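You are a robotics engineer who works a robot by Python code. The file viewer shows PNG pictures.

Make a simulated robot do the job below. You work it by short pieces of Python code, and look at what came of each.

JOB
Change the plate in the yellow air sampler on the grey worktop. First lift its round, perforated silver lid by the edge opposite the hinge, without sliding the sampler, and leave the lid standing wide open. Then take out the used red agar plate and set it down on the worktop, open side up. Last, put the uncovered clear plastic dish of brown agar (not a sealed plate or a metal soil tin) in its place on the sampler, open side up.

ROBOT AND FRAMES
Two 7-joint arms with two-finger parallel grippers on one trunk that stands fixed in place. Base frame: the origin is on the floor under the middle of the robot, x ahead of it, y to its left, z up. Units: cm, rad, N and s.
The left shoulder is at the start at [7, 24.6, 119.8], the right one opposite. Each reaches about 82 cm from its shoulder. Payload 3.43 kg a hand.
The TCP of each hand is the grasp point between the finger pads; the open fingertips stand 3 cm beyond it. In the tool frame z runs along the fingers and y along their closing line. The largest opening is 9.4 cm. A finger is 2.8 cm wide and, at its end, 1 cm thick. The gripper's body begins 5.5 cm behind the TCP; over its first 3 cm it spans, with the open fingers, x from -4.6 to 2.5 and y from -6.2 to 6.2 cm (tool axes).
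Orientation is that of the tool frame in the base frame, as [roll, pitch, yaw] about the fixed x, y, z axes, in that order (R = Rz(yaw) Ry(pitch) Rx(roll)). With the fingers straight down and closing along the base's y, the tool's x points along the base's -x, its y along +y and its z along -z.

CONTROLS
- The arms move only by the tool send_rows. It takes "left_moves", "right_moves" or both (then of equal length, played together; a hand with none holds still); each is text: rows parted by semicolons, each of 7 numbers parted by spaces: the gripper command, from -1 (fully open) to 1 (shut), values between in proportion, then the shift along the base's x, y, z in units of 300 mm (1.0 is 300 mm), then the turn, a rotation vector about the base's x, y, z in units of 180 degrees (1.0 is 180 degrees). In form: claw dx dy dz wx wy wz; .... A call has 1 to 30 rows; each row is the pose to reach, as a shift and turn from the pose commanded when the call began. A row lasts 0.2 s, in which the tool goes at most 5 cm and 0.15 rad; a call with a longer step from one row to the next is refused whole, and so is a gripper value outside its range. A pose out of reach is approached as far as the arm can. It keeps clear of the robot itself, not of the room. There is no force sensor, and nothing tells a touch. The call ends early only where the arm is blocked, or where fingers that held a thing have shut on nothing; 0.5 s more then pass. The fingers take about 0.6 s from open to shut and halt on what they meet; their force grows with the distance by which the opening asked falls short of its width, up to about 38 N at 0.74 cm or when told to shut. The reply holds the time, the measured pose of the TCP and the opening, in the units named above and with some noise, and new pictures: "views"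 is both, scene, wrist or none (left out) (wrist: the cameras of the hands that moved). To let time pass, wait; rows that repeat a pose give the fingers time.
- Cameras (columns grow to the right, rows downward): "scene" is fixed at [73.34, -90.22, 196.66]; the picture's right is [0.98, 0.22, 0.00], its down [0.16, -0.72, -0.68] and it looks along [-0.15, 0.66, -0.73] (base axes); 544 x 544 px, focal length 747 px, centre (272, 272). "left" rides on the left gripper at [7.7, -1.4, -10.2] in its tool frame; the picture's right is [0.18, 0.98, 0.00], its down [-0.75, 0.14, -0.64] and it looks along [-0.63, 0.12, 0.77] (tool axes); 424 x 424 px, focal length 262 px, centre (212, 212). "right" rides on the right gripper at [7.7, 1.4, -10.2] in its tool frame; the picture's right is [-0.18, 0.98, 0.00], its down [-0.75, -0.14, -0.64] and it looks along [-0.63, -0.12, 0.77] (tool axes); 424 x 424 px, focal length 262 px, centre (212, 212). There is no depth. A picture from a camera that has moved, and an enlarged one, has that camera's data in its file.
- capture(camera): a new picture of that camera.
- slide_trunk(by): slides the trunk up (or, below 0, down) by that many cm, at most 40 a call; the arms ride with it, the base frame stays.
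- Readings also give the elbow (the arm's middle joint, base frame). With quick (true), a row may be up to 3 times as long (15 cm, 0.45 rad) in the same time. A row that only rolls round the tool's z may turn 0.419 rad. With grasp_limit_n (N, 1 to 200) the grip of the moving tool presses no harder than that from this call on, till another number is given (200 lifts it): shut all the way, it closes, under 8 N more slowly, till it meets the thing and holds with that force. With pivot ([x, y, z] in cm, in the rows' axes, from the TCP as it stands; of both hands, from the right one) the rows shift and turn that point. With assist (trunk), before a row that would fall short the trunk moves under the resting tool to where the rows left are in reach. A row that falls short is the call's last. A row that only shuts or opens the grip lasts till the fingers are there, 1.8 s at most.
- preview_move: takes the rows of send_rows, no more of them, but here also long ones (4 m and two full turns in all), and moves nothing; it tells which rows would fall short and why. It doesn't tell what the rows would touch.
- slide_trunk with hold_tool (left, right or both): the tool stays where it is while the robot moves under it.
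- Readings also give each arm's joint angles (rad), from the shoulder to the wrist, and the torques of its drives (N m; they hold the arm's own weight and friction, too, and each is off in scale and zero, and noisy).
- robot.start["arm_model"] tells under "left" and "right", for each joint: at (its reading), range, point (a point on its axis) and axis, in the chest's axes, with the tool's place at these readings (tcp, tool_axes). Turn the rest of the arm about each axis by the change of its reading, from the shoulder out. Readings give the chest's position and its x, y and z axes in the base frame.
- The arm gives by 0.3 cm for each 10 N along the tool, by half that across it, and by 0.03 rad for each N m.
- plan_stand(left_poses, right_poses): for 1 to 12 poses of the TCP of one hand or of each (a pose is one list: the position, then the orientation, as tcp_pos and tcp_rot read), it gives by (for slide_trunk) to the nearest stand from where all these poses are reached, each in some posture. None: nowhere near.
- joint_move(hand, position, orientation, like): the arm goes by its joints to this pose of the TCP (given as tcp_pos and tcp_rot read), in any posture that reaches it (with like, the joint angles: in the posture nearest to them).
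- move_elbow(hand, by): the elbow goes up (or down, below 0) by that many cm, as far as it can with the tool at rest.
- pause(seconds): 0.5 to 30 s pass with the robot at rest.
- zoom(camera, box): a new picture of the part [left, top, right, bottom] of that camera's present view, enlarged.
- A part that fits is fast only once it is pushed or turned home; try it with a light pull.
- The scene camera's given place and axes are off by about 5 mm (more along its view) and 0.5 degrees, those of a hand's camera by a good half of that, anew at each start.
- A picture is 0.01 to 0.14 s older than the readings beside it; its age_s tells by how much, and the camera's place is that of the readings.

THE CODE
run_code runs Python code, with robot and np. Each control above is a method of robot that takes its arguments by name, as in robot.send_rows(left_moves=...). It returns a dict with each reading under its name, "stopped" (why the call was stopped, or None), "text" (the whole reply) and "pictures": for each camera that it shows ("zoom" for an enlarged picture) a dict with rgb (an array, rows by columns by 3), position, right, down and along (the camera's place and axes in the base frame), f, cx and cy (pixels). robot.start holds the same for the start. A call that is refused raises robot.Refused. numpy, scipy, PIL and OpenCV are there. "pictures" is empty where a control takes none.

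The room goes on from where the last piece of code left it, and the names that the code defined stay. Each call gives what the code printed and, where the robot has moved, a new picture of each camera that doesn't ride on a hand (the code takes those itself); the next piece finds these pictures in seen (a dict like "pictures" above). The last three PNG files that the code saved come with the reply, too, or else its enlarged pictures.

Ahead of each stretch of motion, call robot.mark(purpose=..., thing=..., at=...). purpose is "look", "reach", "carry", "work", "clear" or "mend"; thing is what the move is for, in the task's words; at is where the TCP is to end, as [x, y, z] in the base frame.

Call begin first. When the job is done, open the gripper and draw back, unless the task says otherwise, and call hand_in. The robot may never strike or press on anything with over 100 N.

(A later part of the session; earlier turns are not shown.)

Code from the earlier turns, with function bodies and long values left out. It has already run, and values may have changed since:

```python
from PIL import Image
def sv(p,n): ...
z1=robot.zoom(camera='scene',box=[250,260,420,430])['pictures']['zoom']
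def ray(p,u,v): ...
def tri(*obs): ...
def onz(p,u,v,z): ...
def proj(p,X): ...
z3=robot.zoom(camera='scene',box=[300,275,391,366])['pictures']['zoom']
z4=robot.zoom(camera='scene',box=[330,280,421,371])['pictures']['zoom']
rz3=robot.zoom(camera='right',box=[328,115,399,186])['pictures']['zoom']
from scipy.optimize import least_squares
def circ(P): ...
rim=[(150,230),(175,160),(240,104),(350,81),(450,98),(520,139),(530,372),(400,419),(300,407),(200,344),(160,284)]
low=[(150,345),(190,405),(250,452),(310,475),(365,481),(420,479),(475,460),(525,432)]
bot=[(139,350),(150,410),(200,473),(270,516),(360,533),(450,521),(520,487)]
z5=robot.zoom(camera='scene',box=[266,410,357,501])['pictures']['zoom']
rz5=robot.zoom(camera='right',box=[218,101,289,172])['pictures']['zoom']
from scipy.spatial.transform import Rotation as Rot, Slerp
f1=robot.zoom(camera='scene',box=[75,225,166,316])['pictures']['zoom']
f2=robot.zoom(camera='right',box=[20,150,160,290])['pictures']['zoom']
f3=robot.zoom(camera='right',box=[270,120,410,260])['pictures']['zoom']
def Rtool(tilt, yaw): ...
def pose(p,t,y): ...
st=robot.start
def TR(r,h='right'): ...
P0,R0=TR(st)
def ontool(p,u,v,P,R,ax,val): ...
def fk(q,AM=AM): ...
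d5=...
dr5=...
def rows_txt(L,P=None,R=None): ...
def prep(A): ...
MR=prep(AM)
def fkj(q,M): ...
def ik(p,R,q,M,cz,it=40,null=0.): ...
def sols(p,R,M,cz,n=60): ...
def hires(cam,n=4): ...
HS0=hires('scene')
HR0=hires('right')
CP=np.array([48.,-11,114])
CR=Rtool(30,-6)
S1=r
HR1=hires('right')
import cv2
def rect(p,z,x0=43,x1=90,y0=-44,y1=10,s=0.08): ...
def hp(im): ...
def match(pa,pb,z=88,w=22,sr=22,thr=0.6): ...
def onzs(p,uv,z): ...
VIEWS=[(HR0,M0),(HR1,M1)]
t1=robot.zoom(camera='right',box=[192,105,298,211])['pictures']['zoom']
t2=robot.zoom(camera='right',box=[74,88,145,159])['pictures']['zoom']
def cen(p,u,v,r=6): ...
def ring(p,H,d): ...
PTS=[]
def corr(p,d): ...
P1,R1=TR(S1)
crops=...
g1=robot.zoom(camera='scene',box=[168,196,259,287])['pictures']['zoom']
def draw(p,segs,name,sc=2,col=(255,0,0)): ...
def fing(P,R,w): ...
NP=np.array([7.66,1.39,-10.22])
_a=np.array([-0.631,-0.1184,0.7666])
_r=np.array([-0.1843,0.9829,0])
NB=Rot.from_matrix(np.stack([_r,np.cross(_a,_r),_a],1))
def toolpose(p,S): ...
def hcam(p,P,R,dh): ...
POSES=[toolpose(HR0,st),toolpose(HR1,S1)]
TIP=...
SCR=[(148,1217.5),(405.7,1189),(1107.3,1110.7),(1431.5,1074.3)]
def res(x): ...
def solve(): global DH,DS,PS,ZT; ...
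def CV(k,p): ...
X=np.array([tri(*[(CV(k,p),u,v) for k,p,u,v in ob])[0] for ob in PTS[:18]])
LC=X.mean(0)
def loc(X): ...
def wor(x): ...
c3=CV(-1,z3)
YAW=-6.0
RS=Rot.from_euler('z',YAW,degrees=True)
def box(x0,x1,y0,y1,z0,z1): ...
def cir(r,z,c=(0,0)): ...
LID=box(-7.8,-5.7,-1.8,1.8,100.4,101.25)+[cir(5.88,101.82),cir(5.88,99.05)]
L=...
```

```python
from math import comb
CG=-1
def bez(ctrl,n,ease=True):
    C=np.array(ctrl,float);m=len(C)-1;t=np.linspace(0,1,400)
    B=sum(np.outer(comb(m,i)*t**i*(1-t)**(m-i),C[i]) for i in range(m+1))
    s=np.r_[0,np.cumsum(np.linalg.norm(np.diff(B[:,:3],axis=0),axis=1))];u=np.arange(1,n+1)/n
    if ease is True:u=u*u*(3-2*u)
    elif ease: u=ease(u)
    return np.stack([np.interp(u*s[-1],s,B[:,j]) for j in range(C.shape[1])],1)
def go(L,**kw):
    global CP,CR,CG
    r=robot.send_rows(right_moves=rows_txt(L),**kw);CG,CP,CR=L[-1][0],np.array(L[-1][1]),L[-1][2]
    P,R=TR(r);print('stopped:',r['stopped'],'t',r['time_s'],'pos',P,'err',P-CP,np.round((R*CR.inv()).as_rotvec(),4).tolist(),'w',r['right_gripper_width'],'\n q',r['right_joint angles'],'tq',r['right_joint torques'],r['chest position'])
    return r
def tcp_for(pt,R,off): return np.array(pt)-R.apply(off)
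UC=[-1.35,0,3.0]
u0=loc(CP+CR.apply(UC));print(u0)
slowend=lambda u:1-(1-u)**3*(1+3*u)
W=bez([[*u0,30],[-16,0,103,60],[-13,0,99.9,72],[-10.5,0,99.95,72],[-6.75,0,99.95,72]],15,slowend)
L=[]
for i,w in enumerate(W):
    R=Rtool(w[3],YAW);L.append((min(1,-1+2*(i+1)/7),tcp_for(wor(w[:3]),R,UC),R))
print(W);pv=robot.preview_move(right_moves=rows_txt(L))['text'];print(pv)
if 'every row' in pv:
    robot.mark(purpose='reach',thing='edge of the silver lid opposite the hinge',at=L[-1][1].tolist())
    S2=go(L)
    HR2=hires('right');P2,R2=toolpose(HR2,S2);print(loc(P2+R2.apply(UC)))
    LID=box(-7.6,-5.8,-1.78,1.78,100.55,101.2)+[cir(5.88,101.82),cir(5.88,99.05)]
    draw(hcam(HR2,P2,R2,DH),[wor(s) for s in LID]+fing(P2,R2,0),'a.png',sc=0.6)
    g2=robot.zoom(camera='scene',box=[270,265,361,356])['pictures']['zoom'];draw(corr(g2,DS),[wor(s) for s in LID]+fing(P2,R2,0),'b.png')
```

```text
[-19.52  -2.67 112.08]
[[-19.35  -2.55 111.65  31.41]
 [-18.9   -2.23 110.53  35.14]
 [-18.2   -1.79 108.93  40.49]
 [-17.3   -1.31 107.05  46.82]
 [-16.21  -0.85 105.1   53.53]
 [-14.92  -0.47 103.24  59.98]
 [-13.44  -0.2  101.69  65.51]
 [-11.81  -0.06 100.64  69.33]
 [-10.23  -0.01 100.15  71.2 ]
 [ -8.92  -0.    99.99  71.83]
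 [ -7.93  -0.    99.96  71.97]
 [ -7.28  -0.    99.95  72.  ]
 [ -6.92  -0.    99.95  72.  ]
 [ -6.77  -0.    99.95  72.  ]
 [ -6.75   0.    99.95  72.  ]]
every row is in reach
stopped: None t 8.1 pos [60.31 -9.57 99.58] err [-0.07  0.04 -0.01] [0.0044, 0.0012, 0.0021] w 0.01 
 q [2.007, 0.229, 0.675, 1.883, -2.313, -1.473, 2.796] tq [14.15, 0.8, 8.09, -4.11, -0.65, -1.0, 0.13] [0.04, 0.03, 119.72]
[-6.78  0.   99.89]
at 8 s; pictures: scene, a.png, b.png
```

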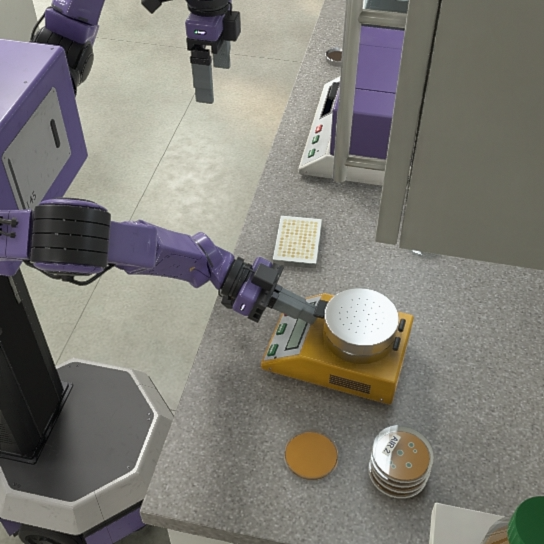

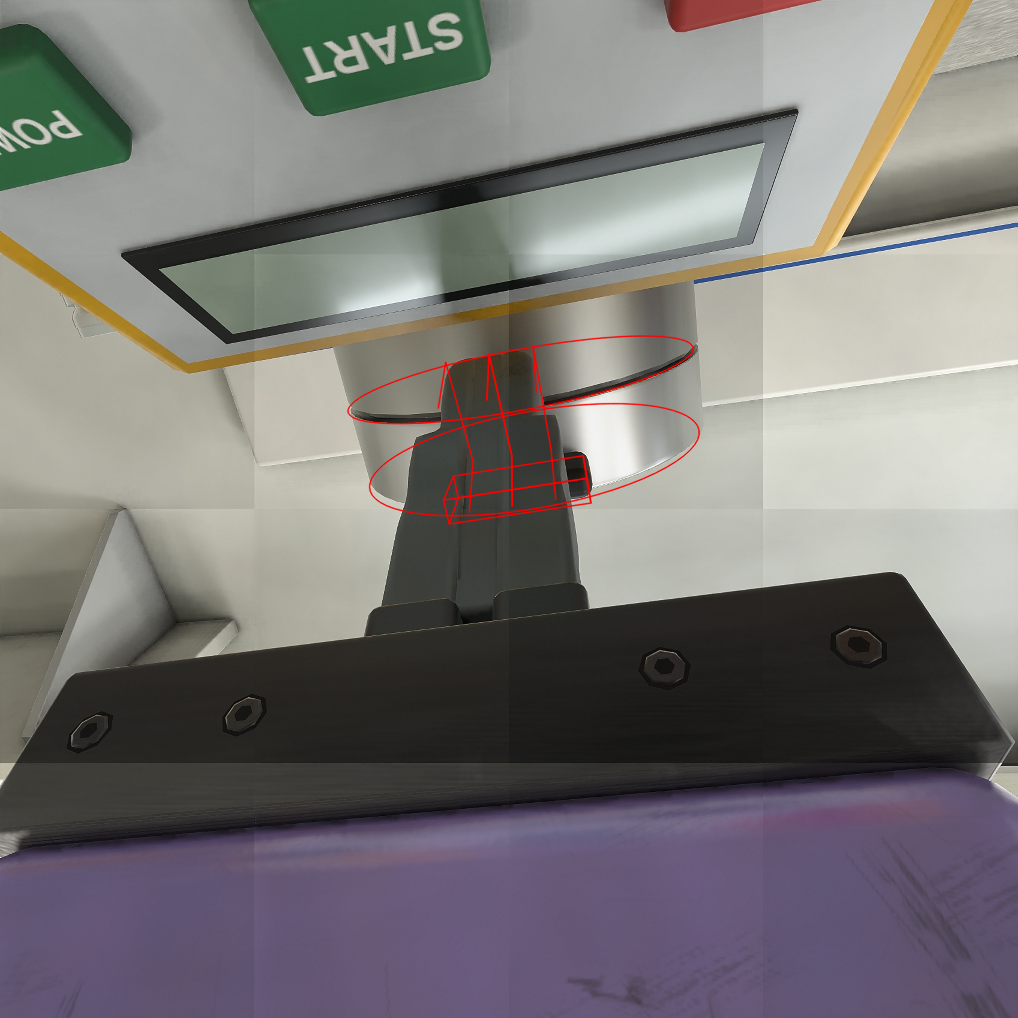

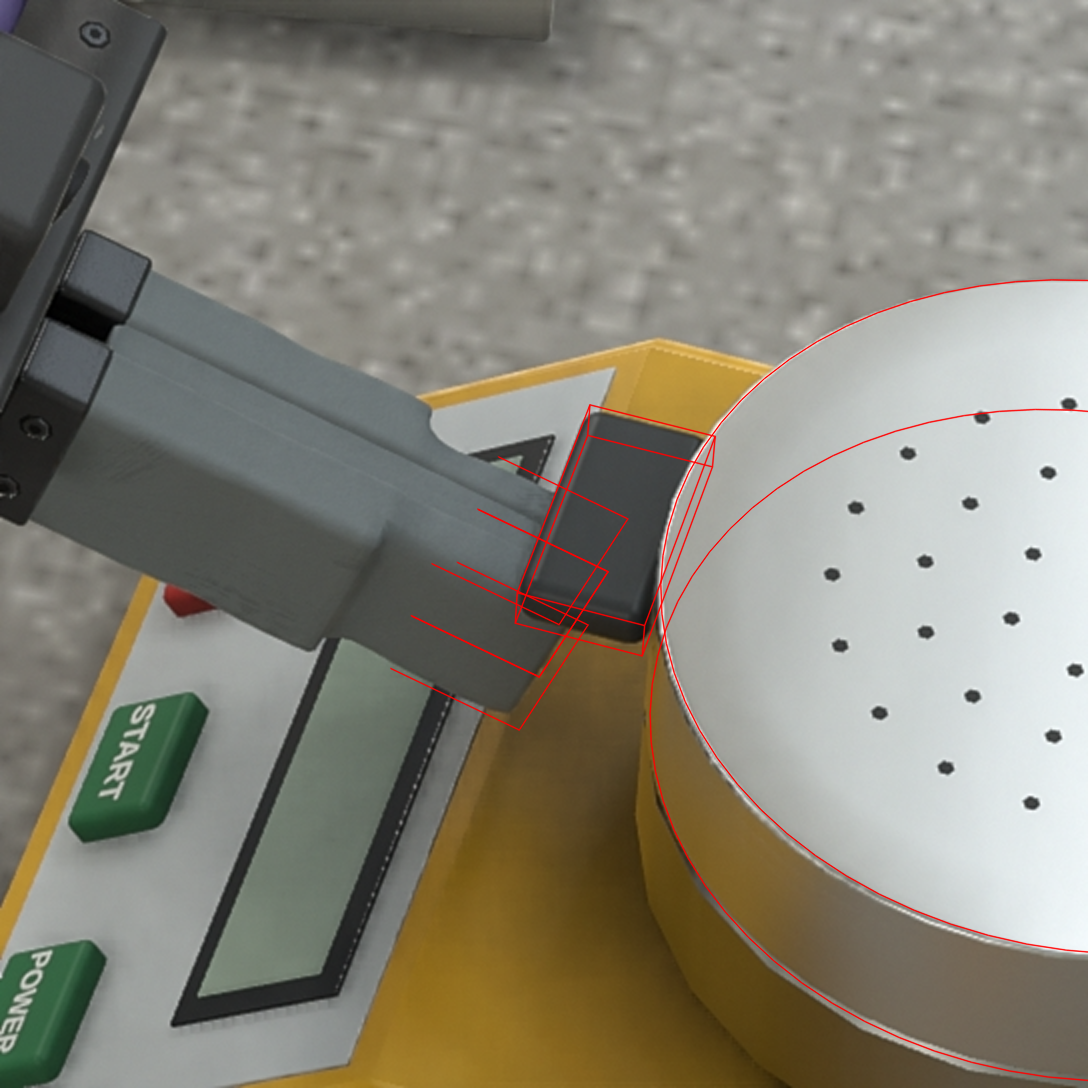

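```python
HG=np.array([6.47,0,99.5])
def lidpt(p,th): return Rot.from_euler('y',th,degrees=True).apply(np.array(p,float)-HG)+HG
def hook(th,a):
    ar=np.radians(a-th);s,c=np.sin(ar),np.cos(ar);z0=100.55
    if ar>=0: U=np.array([-6.65,z0-0.85*np.tan(ar)])
    else:
        ux=min(-6.65,-6.28+2.7*s)
        if ux>-7.5: U=np.array([ux,z0])
        else: U=np.array([-6.28,z0-1.22/np.tan(-ar)])+2.7*np.array([s,c])
    R=Rtool(90-a,YAW)
    return tcp_for(wor(lidpt([U[0],0,U[1]],th)),R,UC),R
ths=[0,2,5,9.5,15,21.5,28,35,42,49,56,62.5,68.5,74,79,83,86.5,89,91,92]
aof=lambda th:np.interp(th,[0,10,60,75,92],[18,19,40,43,43])
L=[(1,*hook(t,aof(t))) for t in ths]
for t,l in zip(ths,L):print(t,l[1])
pv=robot.preview_move(right_moves=rows_txt(L))['text'];print(pv)
if 'every row' in pv:
    robot.mark(purpose='work',thing='silver lid of the air sampler',at=L[-1][1].tolist())
    S3=go(L)
    HR3=hires('right');P3,R3=toolpose(HR3,S3)
    draw(hcam(HR3,P3,R3,DH),[wor(lidpt(s,92)) for s in LID],'a.png',sc=0.6)
    g3=robot.zoom(camera='scene',box=[300,215,460,375])['pictures']['zoom'];draw(corr(g3,DS),[wor(lidpt(s,92)) for s in LID]+[wor(cir(6.03,96.85))],'b.png')
```

```text
0 [60.48 -9.62 99.92]
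2 [ 60.51  -9.63 100.41]
5 [ 60.6   -9.64 101.16]
9.5 [ 60.8   -9.66 102.26]
15 [ 61.16  -9.69 103.64]
21.5 [ 61.74  -9.76 105.23]
28 [ 62.48  -9.83 106.72]
35 [ 63.43  -9.93 108.19]
42 [ 64.49 -10.04 109.58]
49 [ 65.63 -10.16 110.93]
56 [ 66.93 -10.3  112.14]
62.5 [ 68.25 -10.44 113.11]
68.5 [ 69.54 -10.58 113.87]
74 [ 71.09 -10.74 114.52]
79 [ 72.48 -10.88 114.93]
83 [ 73.57 -11.   115.14]
86.5 [ 74.51 -11.1  115.25]
89 [ 75.17 -11.17 115.28]
91 [ 75.69 -11.22 115.28]
92 [ 75.95 -11.25 115.28]
every row is in reach
stopped: None t 12.5 pos [ 75.97 -11.19 115.23] err [ 0.02  0.06 -0.05] [-0.0014, -0.0026, -0.003] w 0.01 
 q [2.035, 0.176, 0.948, 1.0, -1.312, -1.026, 1.309] tq [17.9, -0.05, 8.1, -7.31, -0.53, 0.29, 0.17] [-0.08, -0.08, 119.87]
at 13 s; pictures: scene, a.png, b.png
```

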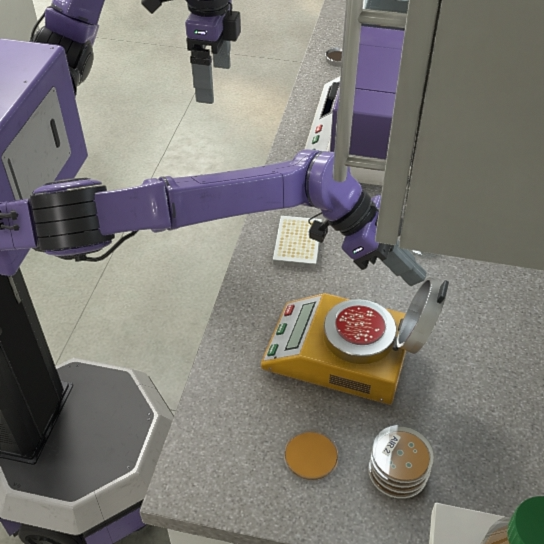

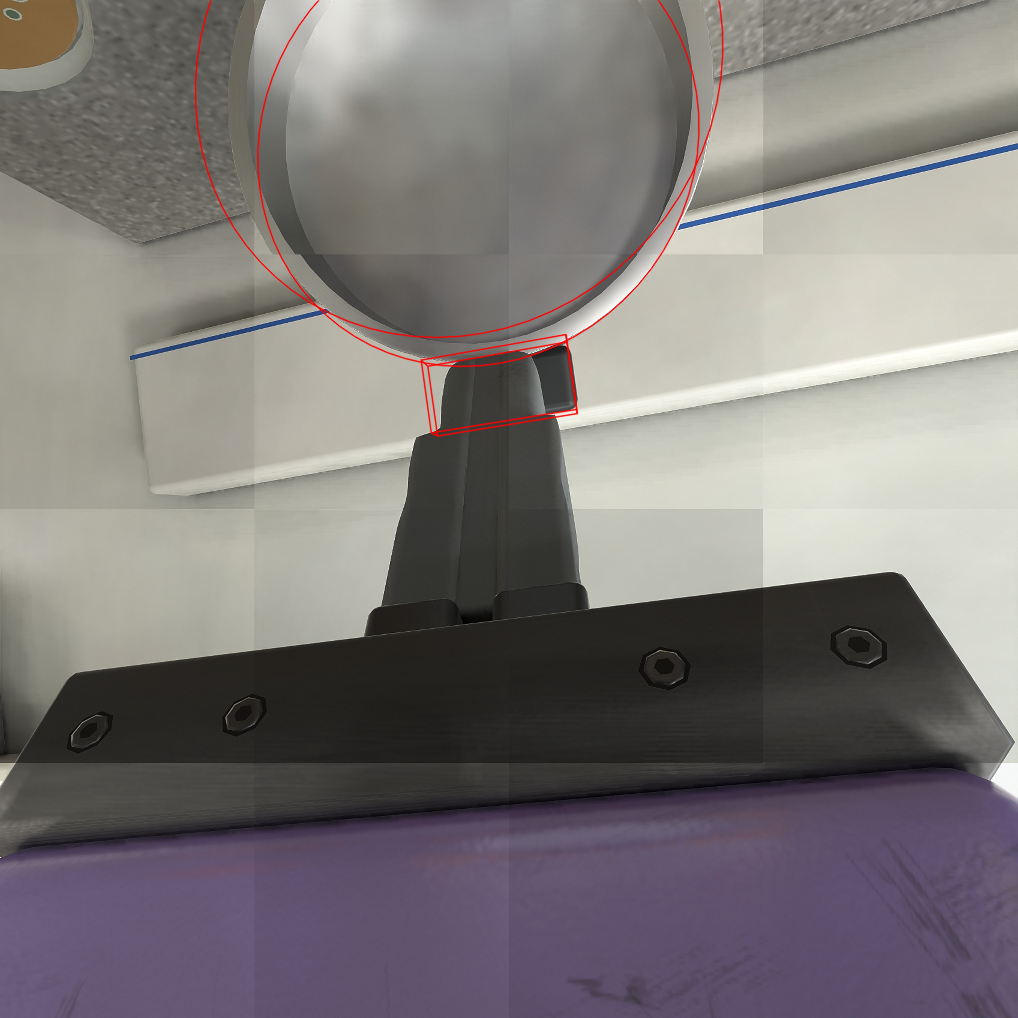

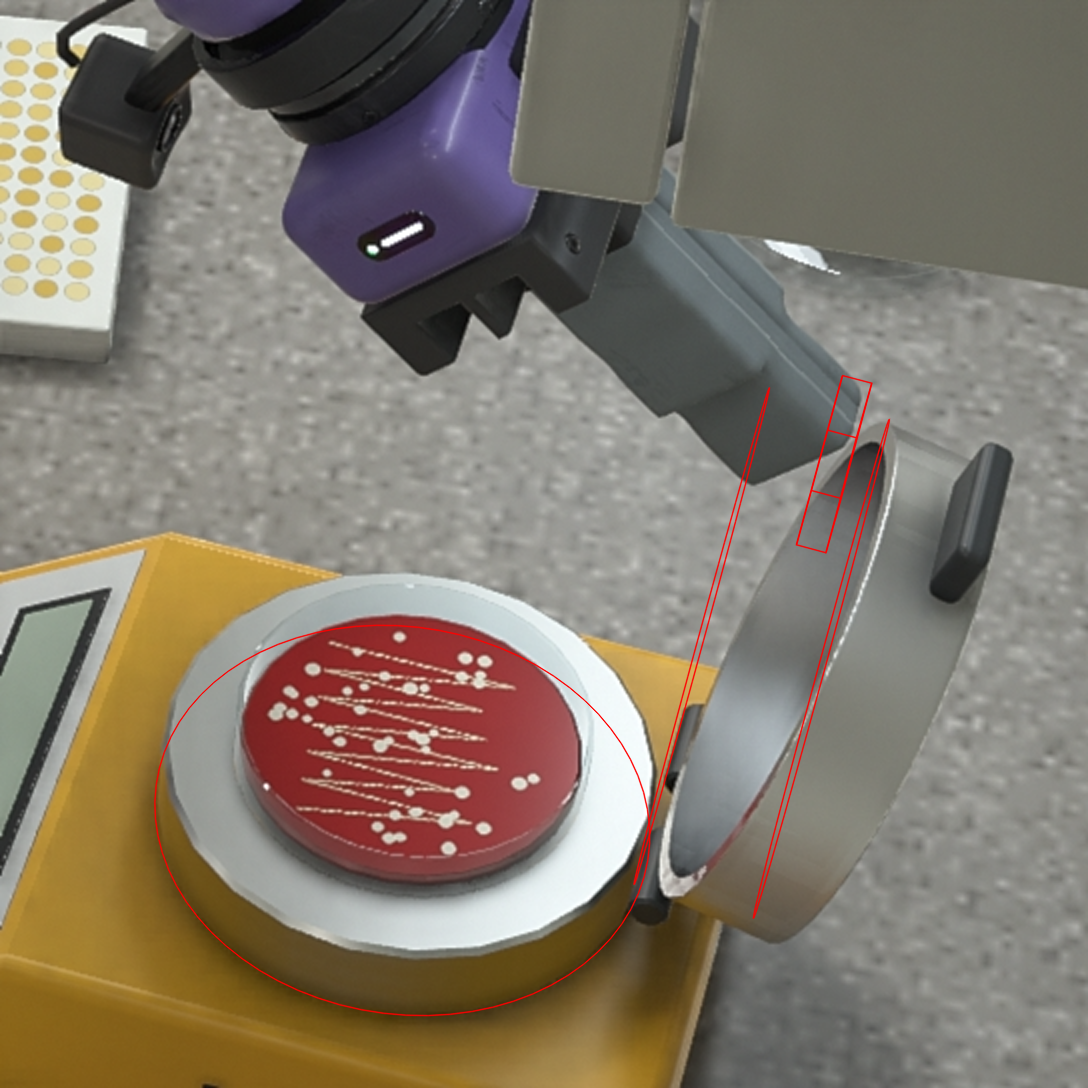

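```python
z1b=robot.zoom(camera='scene',box=[250,260,420,430])['pictures']['zoom']
def shift(a,b,bx):
    x0,y0,x1,y1=bx;A=cv2.cvtColor(a['rgb'],cv2.COLOR_RGB2GRAY);B=cv2.cvtColor(b['rgb'],cv2.COLOR_RGB2GRAY)
    m=cv2.matchTemplate(B[y0-15:y1+15,x0-15:x1+15],A[y0:y1,x0:x1],cv2.TM_CCOEFF_NORMED);_,mx,_,(u,v)=cv2.minMaxLoc(m);return u-15,v-15,round(mx,2)
print(shift(z1,z1b,(50,200,170,330)),shift(z1,z1b,(250,360,440,450)))
g4=robot.zoom(camera='scene',box=[315,280,406,371])['pictures']['zoom']
draw(corr(g4,DS),[],'a.png')
g5=robot.zoom(camera='scene',box=[365,270,456,361])['pictures']['zoom']
draw(corr(g5,DS),[wor(lidpt(s,110)) for s in LID],'b.png')
dt2=[(40,200),(50,178),(80,150),(130,133),(170,130),(220,136),(280,156),(330,187),(365,222),(380,260),(372,292),(345,315),(310,331),(140,317),(80,274),(48,235)]
for z in [90.3,90.5,90.7]:
    print(z,circ(onzs(CV(-1,z5),d5,z)),circ(onzs(CV(0,rz5),dr5,z)),circ(onzs(CV(1,t2),dt2,z)))
```

```text
(0, 0, 1.0) (0, 0, 0.99)
90.3 (array([ 66.14, -30.11]), np.float64(4.25260554542267), np.float64(0.0475816469904815)) (array([ 66.19, -30.29]), np.float64(4.292697652782658), np.float64(0.07937715978576071)) (array([ 66.54, -30.49]), np.float64(4.206040831461875), np.float64(0.08824421360579446))
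90.5 (array([ 66.16, -30.23]), np.float64(4.244489728619366), np.float64(0.0474908405599162)) (array([ 66.09, -30.31]), np.float64(4.277545154081921), np.float64(0.07909697179960679)) (array([ 66.33, -30.34]), np.float64(4.176664247769877), np.float64(0.08762788256427065))
90.7 (array([ 66.17, -30.34]), np.float64(4.2363739118163295), np.float64(0.047400034129350524)) (array([ 65.99, -30.32]), np.float64(4.262392655381362), np.float64(0.07881678381345705)) (array([ 66.12, -30.18]), np.float64(4.147287664077858), np.float64(0.08701155152274799))
at 13 s; pictures: a.png, b.png
```

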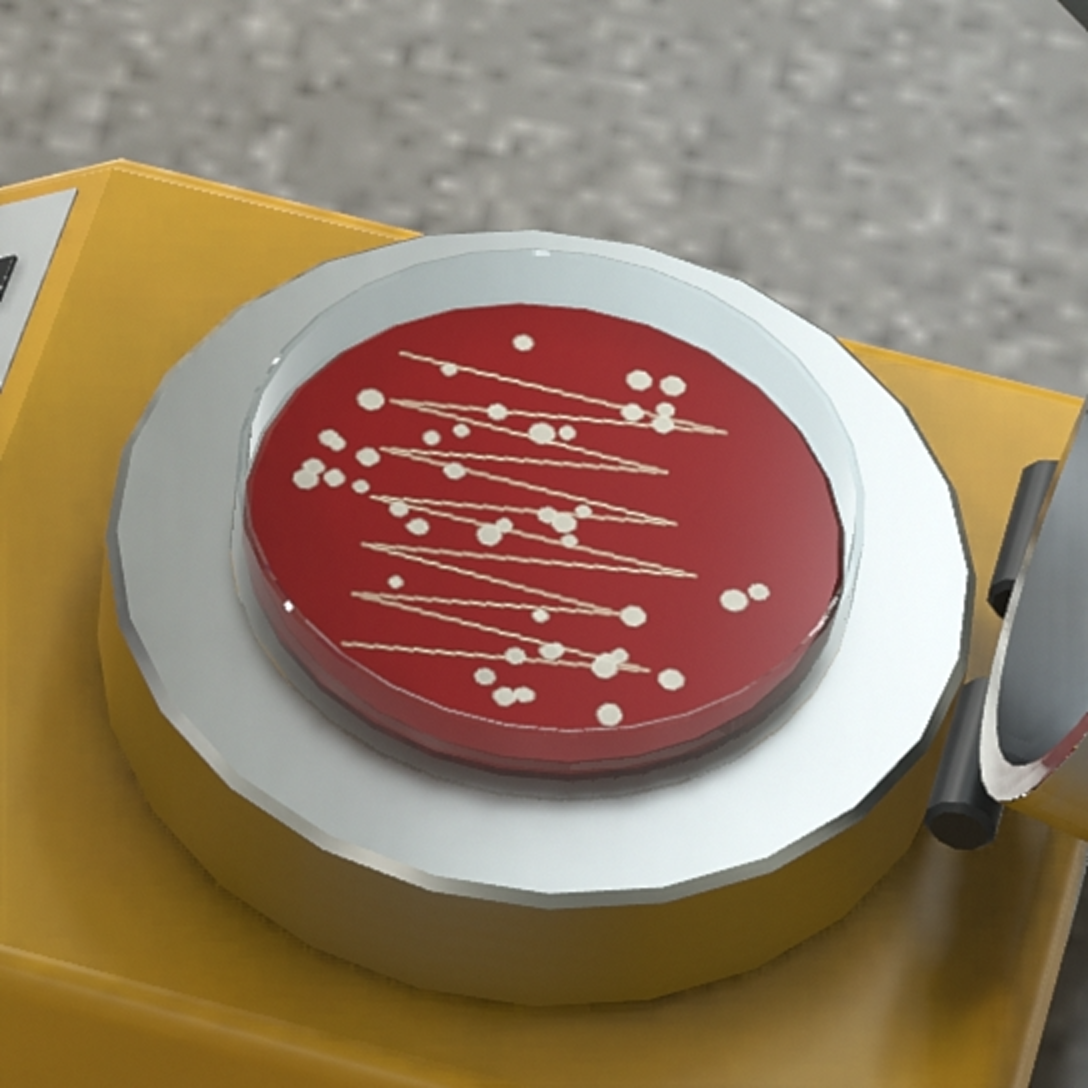

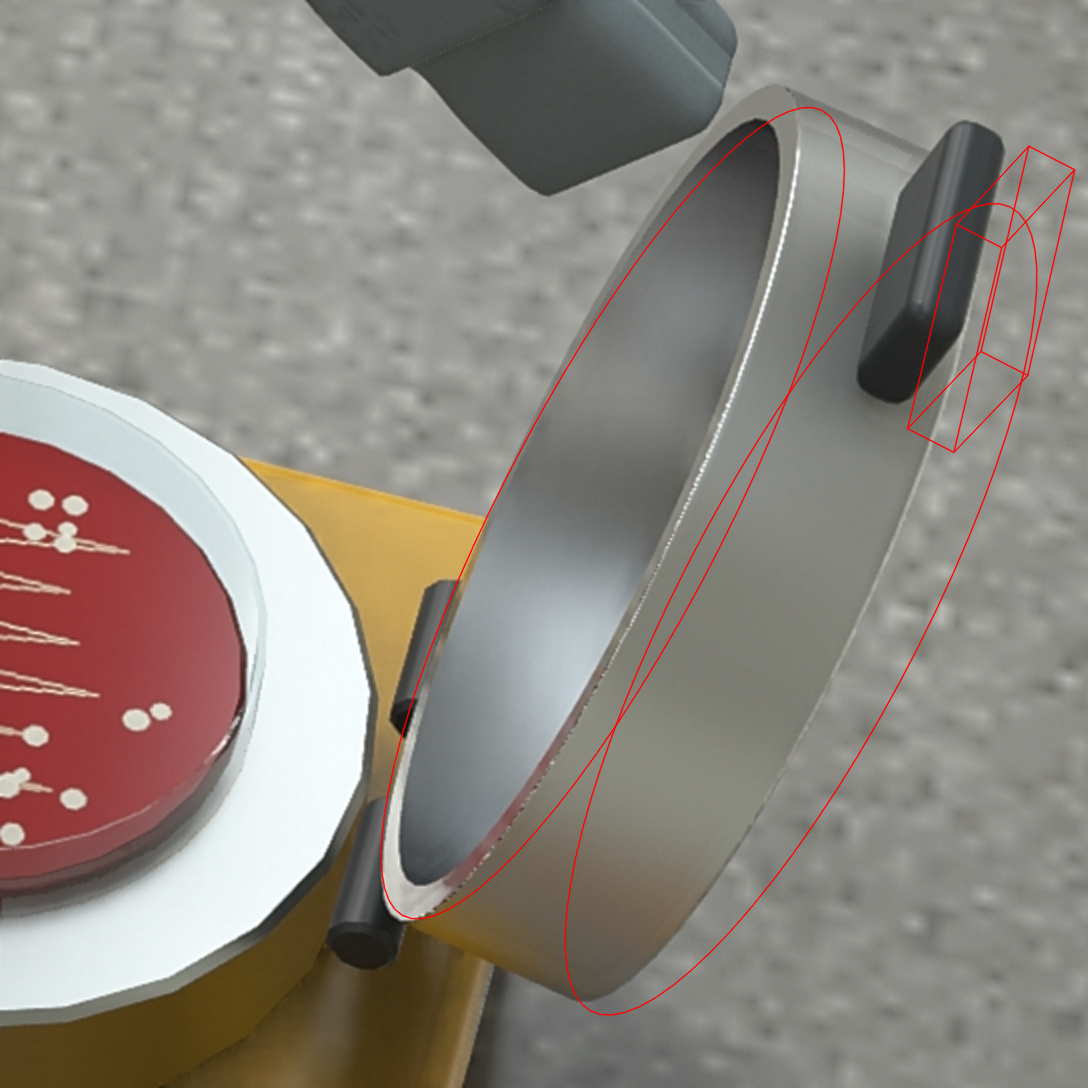

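```python
c4=corr(g4,DS)
seat=np.array([(120,520),(130,445),(165,375),(245,302),(330,260),(430,236),(540,230),(650,245),(750,283),(840,340),(905,405),(950,490),(968,580),(958,665),(920,745),(850,815),(765,862),(660,887),(550,893),(435,875),(325,840),(230,780),(165,700),(128,615)])/2
top=np.array([(243,470),(275,360),(340,300),(440,258),(540,249),(640,265),(740,308),(820,385),(862,500),(835,610),(780,668),(690,715),(570,731),(450,712),(350,665),(288,605)])/2
btm=np.array([(232,545),(260,640),(330,720),(450,780),(570,800),(690,782),(780,735),(840,660)])/2
for z in [98.9,99.05,99.2]:print('seat',z,circ(loc(onzs(c4,seat,z))),circ(loc(onzs(c4,btm,z))))
for z in [100.3,100.45,100.6]:print('top',z,circ(loc(onzs(c4,top,z))))
for t in (14,16,18,20):
    R=Rtool(t,YAW);L=[(-1,tcp_for(wor([-1.5,0,108]),Rtool(28,YAW),[0,0,3]),Rtool(28,YAW)),(-1,tcp_for(wor([0,0,103]),R,[0.4,0,3]),R),(-1,tcp_for(wor([0,0,99.6]),R,[0.4,0,3]),R)]
    print(t,robot.preview_move(right_moves=rows_txt(L))['text'],ik(L[1][1],R,S3['right_joint angles'],MR,119.8)[0])
```

```text
seat 98.9 (array([-0.03,  0.18]), np.float64(5.869846527805465), np.float64(0.04093948128402984)) (array([0.02, 0.26]), np.float64(4.321222504661908), np.float64(0.013564687289179653))
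seat 99.05 (array([-0.01,  0.06]), np.float64(5.860693767117037), np.float64(0.040875644985560816)) (array([0.04, 0.14]), np.float64(4.314484489403875), np.float64(0.013543536082585862))
seat 99.2 (array([ 0.  , -0.06]), np.float64(5.851541006428608), np.float64(0.0408118086870953)) (array([0.05, 0.02]), np.float64(4.307746474145854), np.float64(0.013522384875995015))
top 100.3 (array([-0.03,  0.23]), np.float64(4.241279158634512), np.float64(0.020196427456154478))
top 100.45 (array([-0.01,  0.11]), np.float64(4.2345681300366325), np.float64(0.02016447039858552))
top 100.6 (array([ 0.01, -0.01]), np.float64(4.227857101438748), np.float64(0.02013251334102004))
14 every row is in reach [ 1.84  0.11  1.07  0.74 -0.75 -1.52  1.12]
16 every row is in reach [ 1.87  0.14  1.05  0.82 -0.79 -1.46  1.14]
18 every row is in reach [ 1.89  0.16  1.04  0.89 -0.84 -1.41  1.16]
20 every row is in reach [ 1.91  0.18  1.03  0.95 -0.89 -1.36  1.19]
at 13 s; pictures: scene
```

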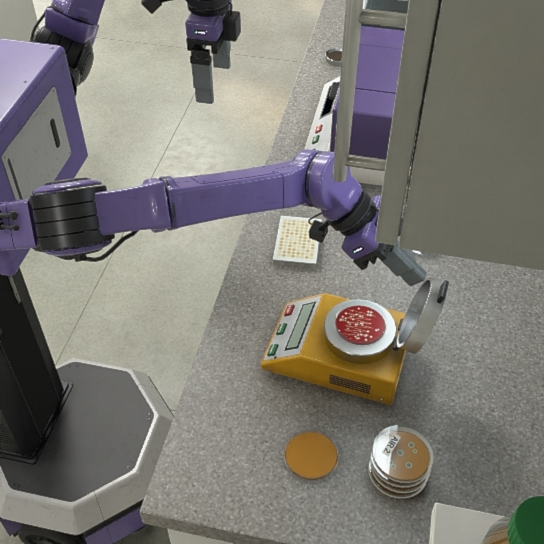

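```python
G=[0.3,0,3.0];TG=15
g0=loc(CP+CR.apply(G));print(g0)
W=bez([[*g0,47],[2.5,0,112,32],[0,0,107,TG+1],[0,0,102.0,TG]],11)
L=[]
for i,w in enumerate(W):
    R=Rtool(w[3],YAW);L.append((max(-1,1-2*(i+1)/6),tcp_for(wor(w[:3]),R,G),R))
pv=robot.preview_move(right_moves=rows_txt(L))['text'];print(pv)
def look(S,segs,sbox):
    H=hires('right');P,R=toolpose(H,S);print('G',P+R.apply(G),loc(P+R.apply(G)));w=S['right_gripper_width']
    h=robot.zoom(camera='right',box=[92,60,332,300])['pictures']['zoom']
    draw(hcam(h,P,R,DH),segs+fing(P,R,w)[::2],'a.png',sc=2.4,col=(0,255,0))
    g=robot.zoom(camera='scene',box=sbox)['pictures']['zoom'];draw(corr(g,DS),segs+fing(P,R,w)[::2],'b.png',col=(0,255,0))
    return H,h,g,P,R
if 'every row' in pv:
    robot.mark(purpose='reach',thing='used red agar plate',at=tcp_for(wor([0,0,99.62]),R,G).tolist())
    S4=go(L)
    V4=look(S4,[wor(cir(4.3,100.58)),wor(cir(5.86,99.13))],[310,270,410,370])
```

```text
[  7.62  -0.   113.01]
every row is in reach
stopped: None t 15.2 pos [ 69.88 -10.52 104.92] err [ 0.02  0.09 -0.06] [0.0041, -0.0036, 0.0033] w 9.39 
 q [1.847, 0.127, 1.051, 0.798, -0.785, -1.459, 1.126] tq [18.53, -0.47, 7.45, -5.84, -0.22, 0.19, 0.15] [0.13, 0.15, 119.79]
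G [ 70.34 -10.64 101.91] [ -0.01   0.02 101.91]
at 15 s; pictures: scene, a.png, b.png
```

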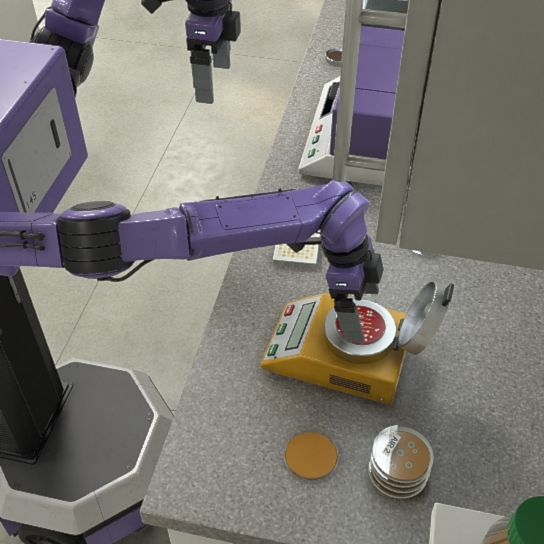

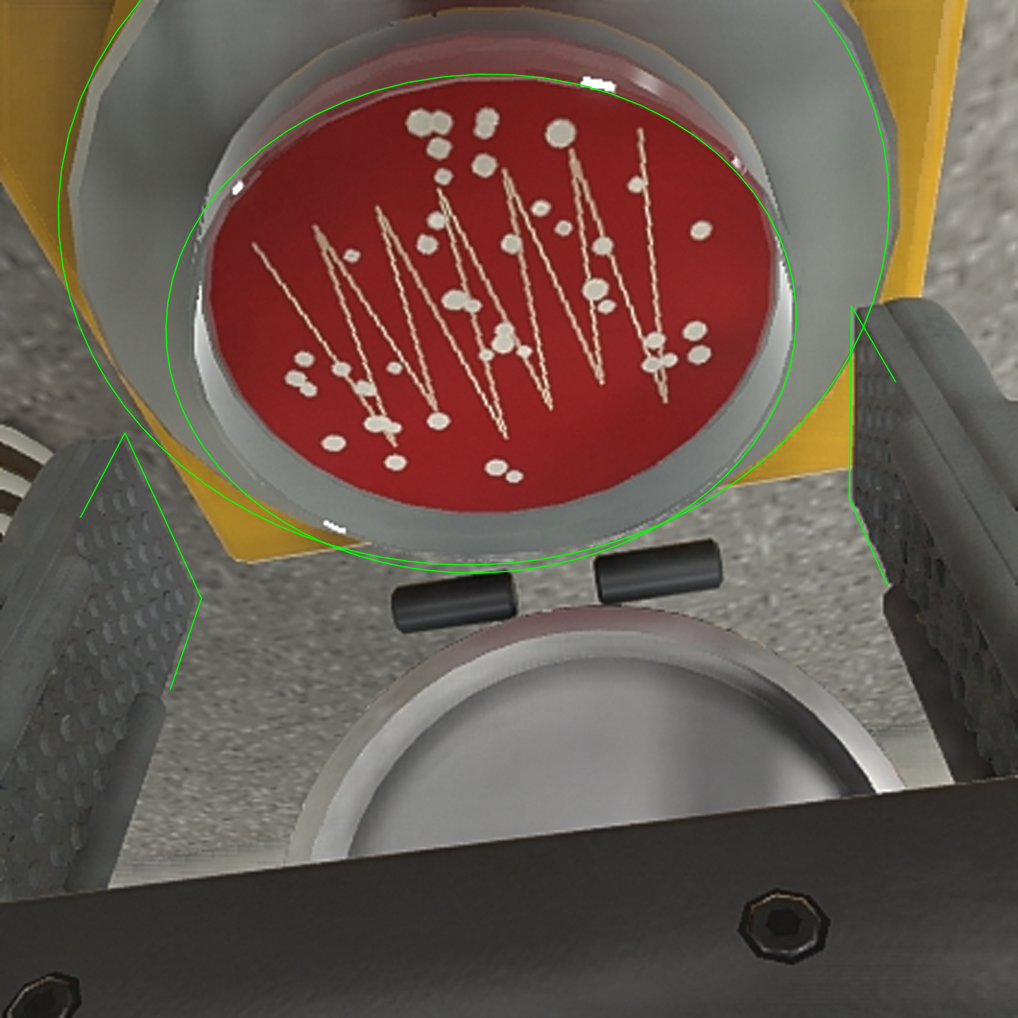

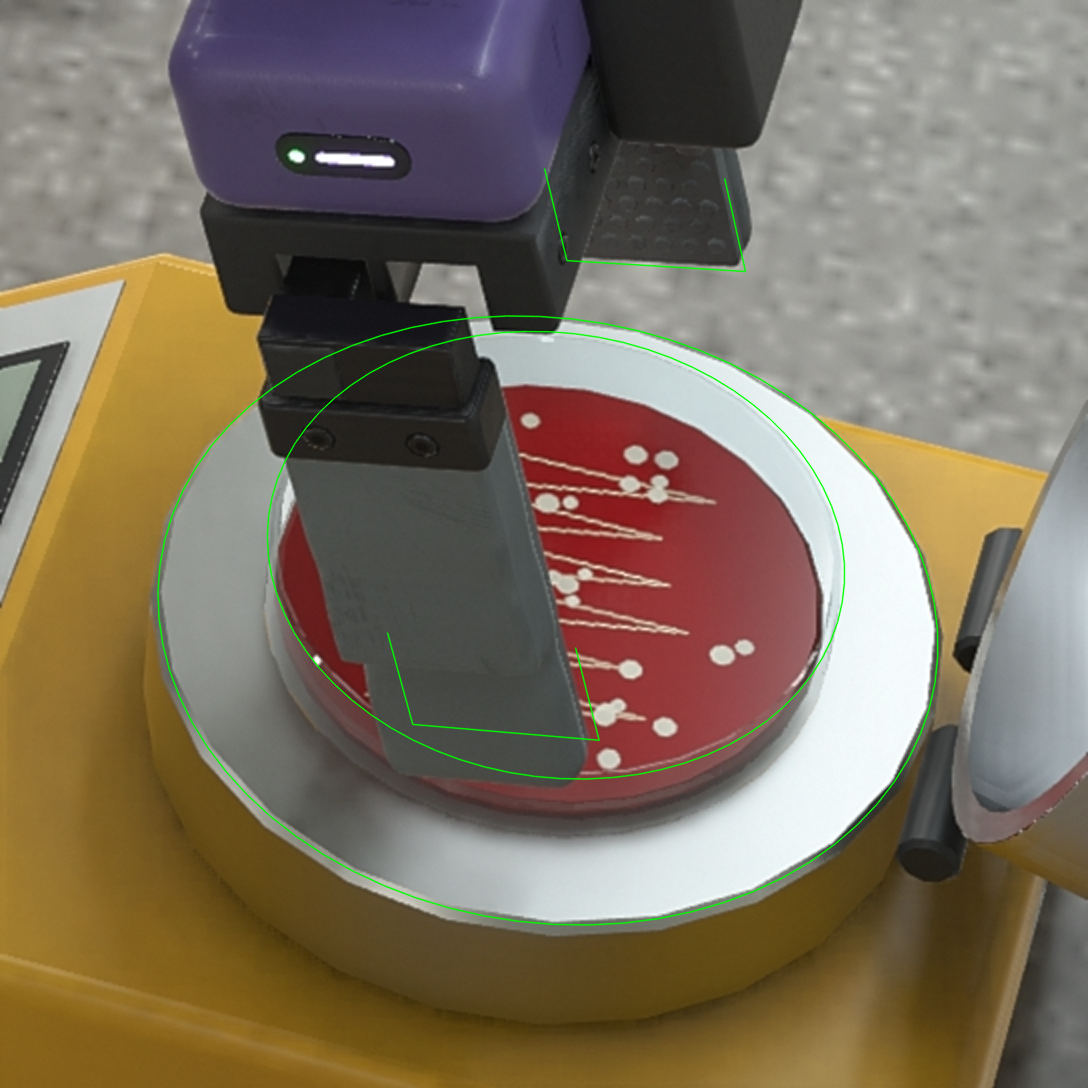

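```python
H4,h4,s4,P4,R4=V4
def cenb(p,u,v,r=10):
    q=dict(p);q['rgb']=np.ascontiguousarray(255-np.repeat(p['rgb'][...,1:2],3,2));return cen(q,u,v,r)
col=[((523,342),(701,230)),((371,399),(560,133)),((609,714),(333,443)),((671,679),(395,462)),((395,581),(352,256)),((431,438),(541,208)),((461,430),(564,228))]
k=len(VIEWS);M4=match(HS0,hcam(H4,P4,R4,DH),z=88.6)
VIEWS.append((H4,np.zeros((0,4))));POSES.append((P4,R4))
for a,b in col:PTS.append([(-1,g4,*cenb(g4,a[0]/2,a[1]/2,8)),(k,h4,*cenb(h4,b[0]/2.4,b[1]/2.4,7))])
TIP.append((-1,s4,k,(-1,1),(371,133.5)))
solve()
X=np.array([tri(*[(CV(k_,p),u,v) for k_,p,u,v in ob])[0] for ob in PTS]);print(X[:18].mean(0),X[-7:])
rimh=np.array([(196,340),(205,240),(238,187),(320,122),(400,89),(500,74),(598,84),(680,118),(738,163),(785,255),(792,320),(760,420),(680,500),(560,550),(440,555),(334,527),(250,465),(210,400)])/2.4
for z in (100.4,100.5,100.6): print(z,circ(loc(onzs(CV(k,h4),rimh,z))),circ(loc(onzs(CV(-1,g4),top,z))))
seath=np.array([(100,95),(79,205),(92,310),(140,400),(205,465),(820,400),(868,312),(888,200),(872,85)])/2.4
for z in (99,99.1,99.2): print(z,circ(loc(onzs(CV(k,h4),seath,z))),circ(loc(onzs(CV(-1,g4),seat,z))))
print(loc(PS[k][0]+PS[k][1].apply(G)),(PS[k][1]*CR.inv()).as_rotvec().round(4).tolist())
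Image.fromarray(H4['rgb']).resize((848,848)).save('a.png')
```

```text
[-0.1531, -0.0507, 2.0672, 0.0008, 0.0016, 0.0004, 0.207, -0.162, 0.1683, -0.0024, 0.0013, 0.0015, 89.1513, 1.3518, 2.9882] 
 [0.1029, 0.0564, 0.135, 0.0003, 0.0009, 0.001, 0.0159, 0.0434, 0.0532, 0.0008, 0.0012, 0.001, 0.0709, 0.0211, 0.0548] 55.190451141207014 
 [[0.0207, -0.0015, -0.0091, -0.001, -0.001, -0.0005], [0.0091, 0.0127, 0.0144, 0.0011, 0.0007, 0.0002], [-0.0301, -0.0115, -0.0049, -0.0001, 0.0, 0.0002]] 
 [ 0.24  0.22  0.02 -0.27  0.07 -0.51  0.66  0.7  -1.3   0.81 -1.68  1.24
 -0.27  1.52  1.27 -0.58  0.12 -0.53 -1.31 -1.22  0.82]
[ 70.38 -10.64 101.81] [[ 69.63  -7.37  99.55]
 [ 67.71  -8.85  99.55]
 [ 71.68 -13.58  99.53]
 [ 72.41 -12.81  99.53]
 [ 68.54 -12.05  99.56]
 [ 68.65  -9.4   99.52]
 [ 69.02  -9.05  99.55]]
100.4 (array([-0.08,  0.16]), np.float64(4.152753525135761), np.float64(0.03126904733261487)) (array([0.02, 0.15]), np.float64(4.240091991135584), np.float64(0.02018238105802174))
100.5 (array([-0.16,  0.17]), np.float64(4.118499128498493), np.float64(0.031011121514645135)) (array([0.03, 0.07]), np.float64(4.235618214377629), np.float64(0.0201610863626513))
100.6 (array([-0.25,  0.18]), np.float64(4.084244731861222), np.float64(0.030753195696673702)) (array([ 0.04, -0.01]), np.float64(4.231144437619676), np.float64(0.020139791667281057))
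99 (array([-0.03,  0.13]), np.float64(5.776188032330041), np.float64(0.024182130177729494)) (array([0.02, 0.1 ]), np.float64(5.868236373272692), np.float64(0.04093176315037863))
99.1 (array([-0.11,  0.14]), np.float64(5.733475083712165), np.float64(0.024003311538521845)) (array([0.03, 0.02]), np.float64(5.862134849165045), np.float64(0.04088920417290264))
99.2 (array([-0.19,  0.15]), np.float64(5.690762135094283), np.float64(0.023824492899313626)) (array([ 0.04, -0.06]), np.float64(5.8560333250573935), np.float64(0.04084664519542739))
[ -0.04   0.01 101.9 ] [0.0025, -0.003, 0.0031]
at 15 s; pictures: a.png
```

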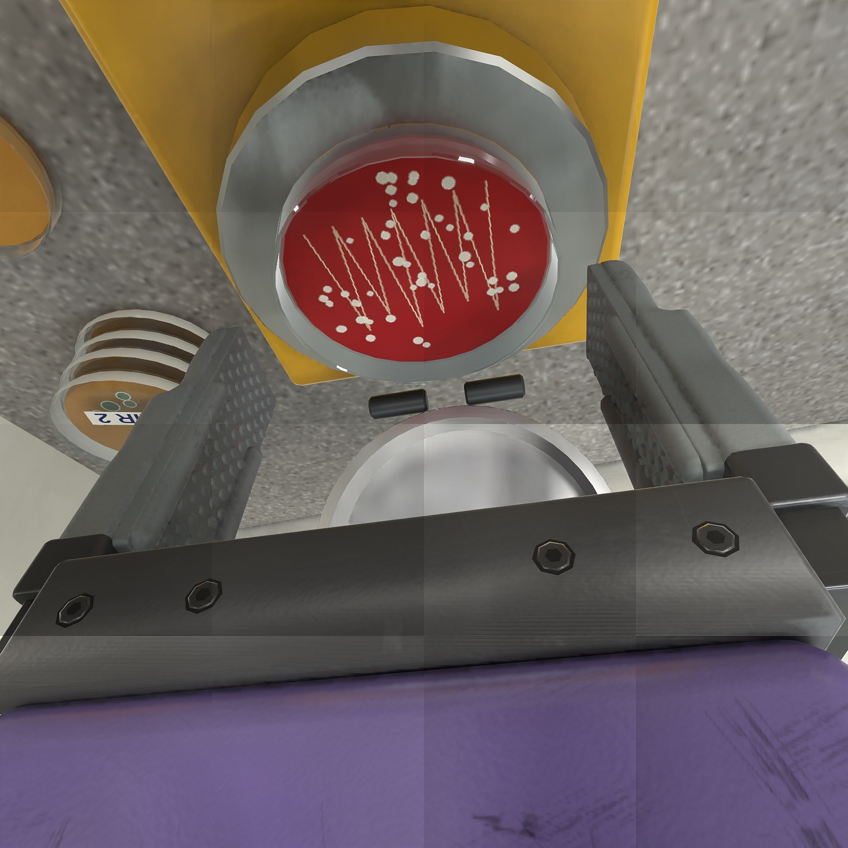

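```python
RG=Rtool(TG,YAW)
def gp(X,R=None): return tcp_for(X,RG if R is None else R,G)
GR=wor([0.05,0.14,99.53])
L=[(-1,gp(wor([0.05,0.14,z])),RG) for z in (101.6,100.8,100.0,99.6,99.53)]+[(1,gp(GR),RG)]
robot.mark(purpose='reach',thing='used red agar plate',at=gp(GR).tolist())
S5=go(L,grasp_limit_n=10)
V5=look(S5,[wor(cir(4.22,100.33,(0.02,0.15)))],[310,270,410,370])
```

```text
stopped: None t 17.4 pos [ 69.95 -10.44 102.49] err [ 0.02  0.04 -0.02] [0.0041, -0.0036, 0.0033] w 8.53 
 q [1.813, 0.119, 1.026, 0.799, -0.806, -1.405, 1.115] tq [18.76, -0.73, 7.39, -5.25, -0.13, 0.04, 0.18] [0.11, 0.15, 119.8]
G [ 70.45 -10.47  99.54] [ 0.09  0.2  99.54]
at 17 s; pictures: scene, a.png, b.png
```

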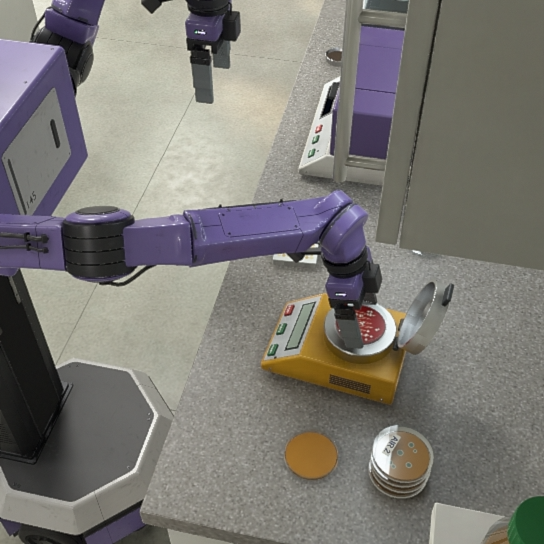

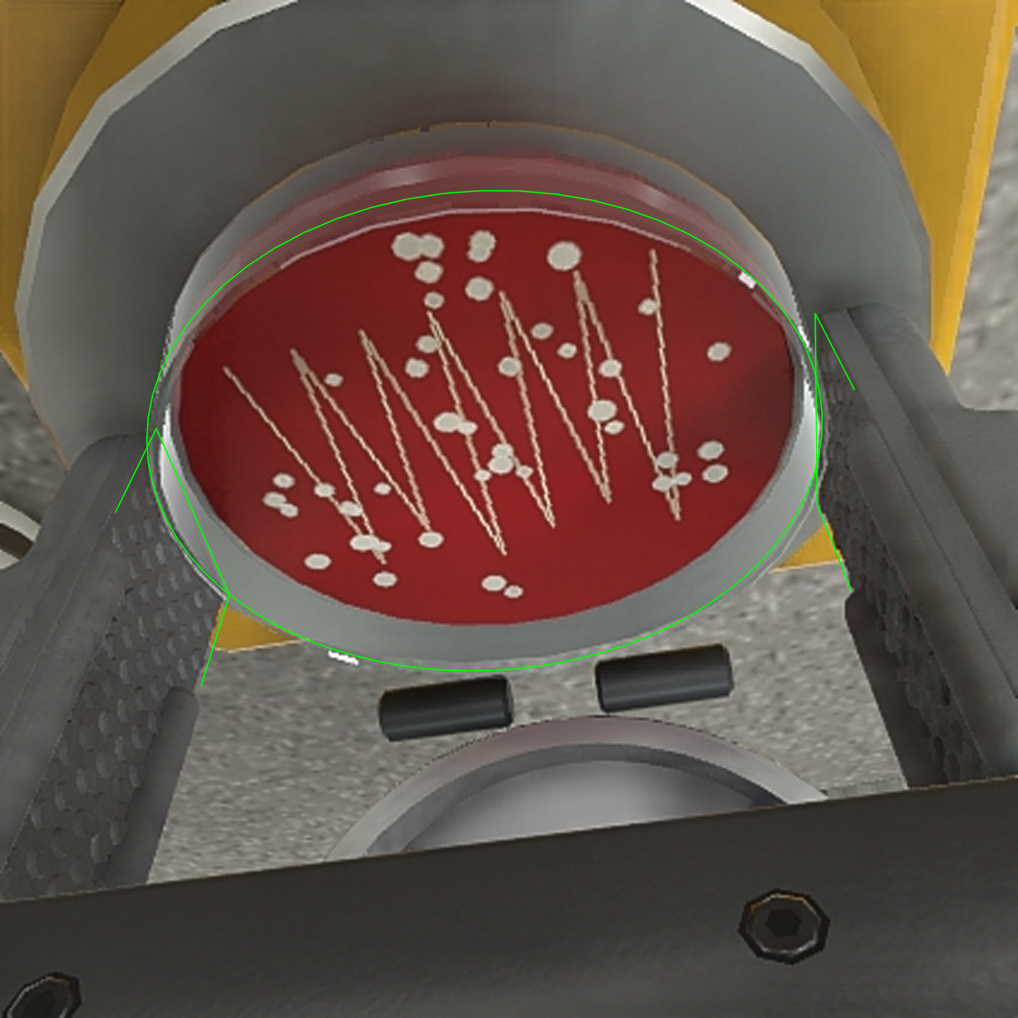

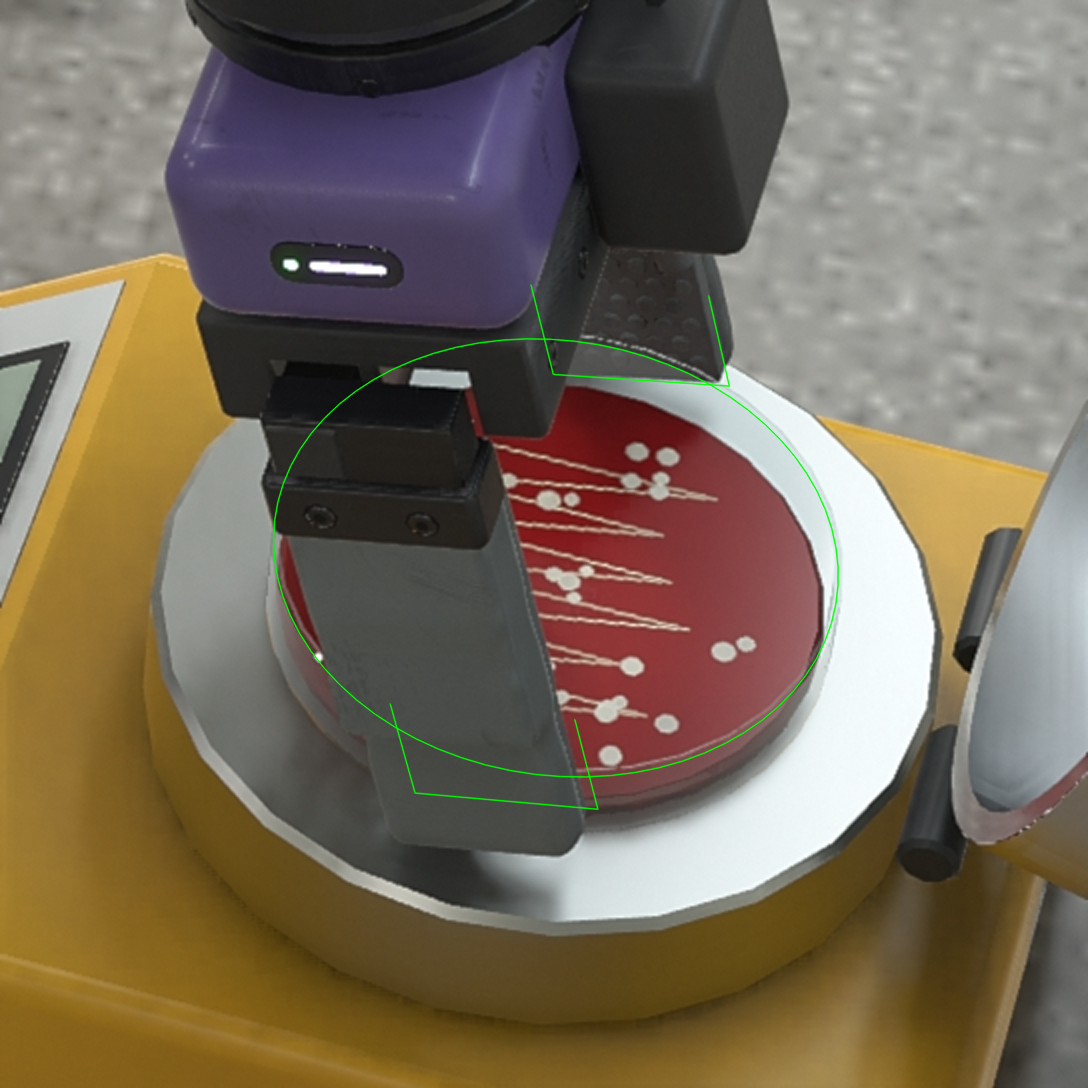

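```python
PR=np.array([54.,-30,89.70])
ez=lambda u:0.5*(u*u*(3-2*u))+0.5*slowend(u)
W=bez([GR,GR+[0,0,6],GR+[-3,-3,7],[57,-27,107],PR+[0,0,13],PR+[0,0,5],PR],19,ez)
print(np.c_[W,loc(W)[:,:2]])
L=[(1,gp(w),RG) for w in W]
pv=robot.preview_move(right_moves=rows_txt(L))['text'];print(pv)
if 'every row' in pv:
    robot.mark(purpose='carry',thing='used red agar plate',at=gp(PR).tolist())
    S6=go(L)
    V6=look(S6,[cir(4.22,90.55,PR[:2]),cir(4.3,89.15,PR[:2]),cir(4.22,90.55,(66.17,-30.25))],[170,380,280,490])
    Image.fromarray(V6[0]['rgb']).resize((848,848)).save('c.png')
```

```text
[[ 70.4  -10.53  99.98   0.04   0.13]
 [ 70.28 -10.67 101.21  -0.07  -0.01]
 [ 69.69 -11.32 102.86  -0.58  -0.73]
 [ 68.41 -12.81 104.19  -1.7   -2.34]
 [ 66.71 -14.83 104.94  -3.18  -4.53]
 [ 64.79 -17.13 105.22  -4.84  -7.01]
 [ 62.79 -19.55 105.11  -6.59  -9.63]
 [ 60.78 -21.98 104.59  -8.33 -12.25]
 [ 58.87 -24.28 103.64  -9.99 -14.75]
 [ 57.17 -26.32 102.21 -11.47 -16.95]
 [ 55.81 -27.93 100.33 -12.65 -18.69]
 [ 54.89 -29.    98.17 -13.45 -19.85]
 [ 54.38 -29.58  96.02 -13.9  -20.49]
 [ 54.13 -29.86  94.09 -14.12 -20.78]
 [ 54.04 -29.96  92.49 -14.2  -20.9 ]
 [ 54.01 -29.99  91.25 -14.23 -20.93]
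 [ 54.   -30.    90.37 -14.23 -20.94]
 [ 54.   -30.    89.86 -14.24 -20.94]
 [ 54.   -30.    89.7  -14.24 -20.94]]
every row is in reach
stopped: None t 21.6 pos [ 53.56 -30.03  92.66] err [ 0.04 -0.08 -0.02] [0.0018, 0.0026, 0.0015] w 8.53 
 q [1.993, 0.981, 0.803, 1.833, -1.368, -1.122, 1.258] tq [12.29, -4.59, 11.04, -2.23, -0.25, 0.15, 0.22] [0.12, 0.14, 119.83]
G [ 54.03 -30.12  89.65] [-14.19 -21.06  89.65]
at 22 s; pictures: scene, a.png, b.png, c.png
```

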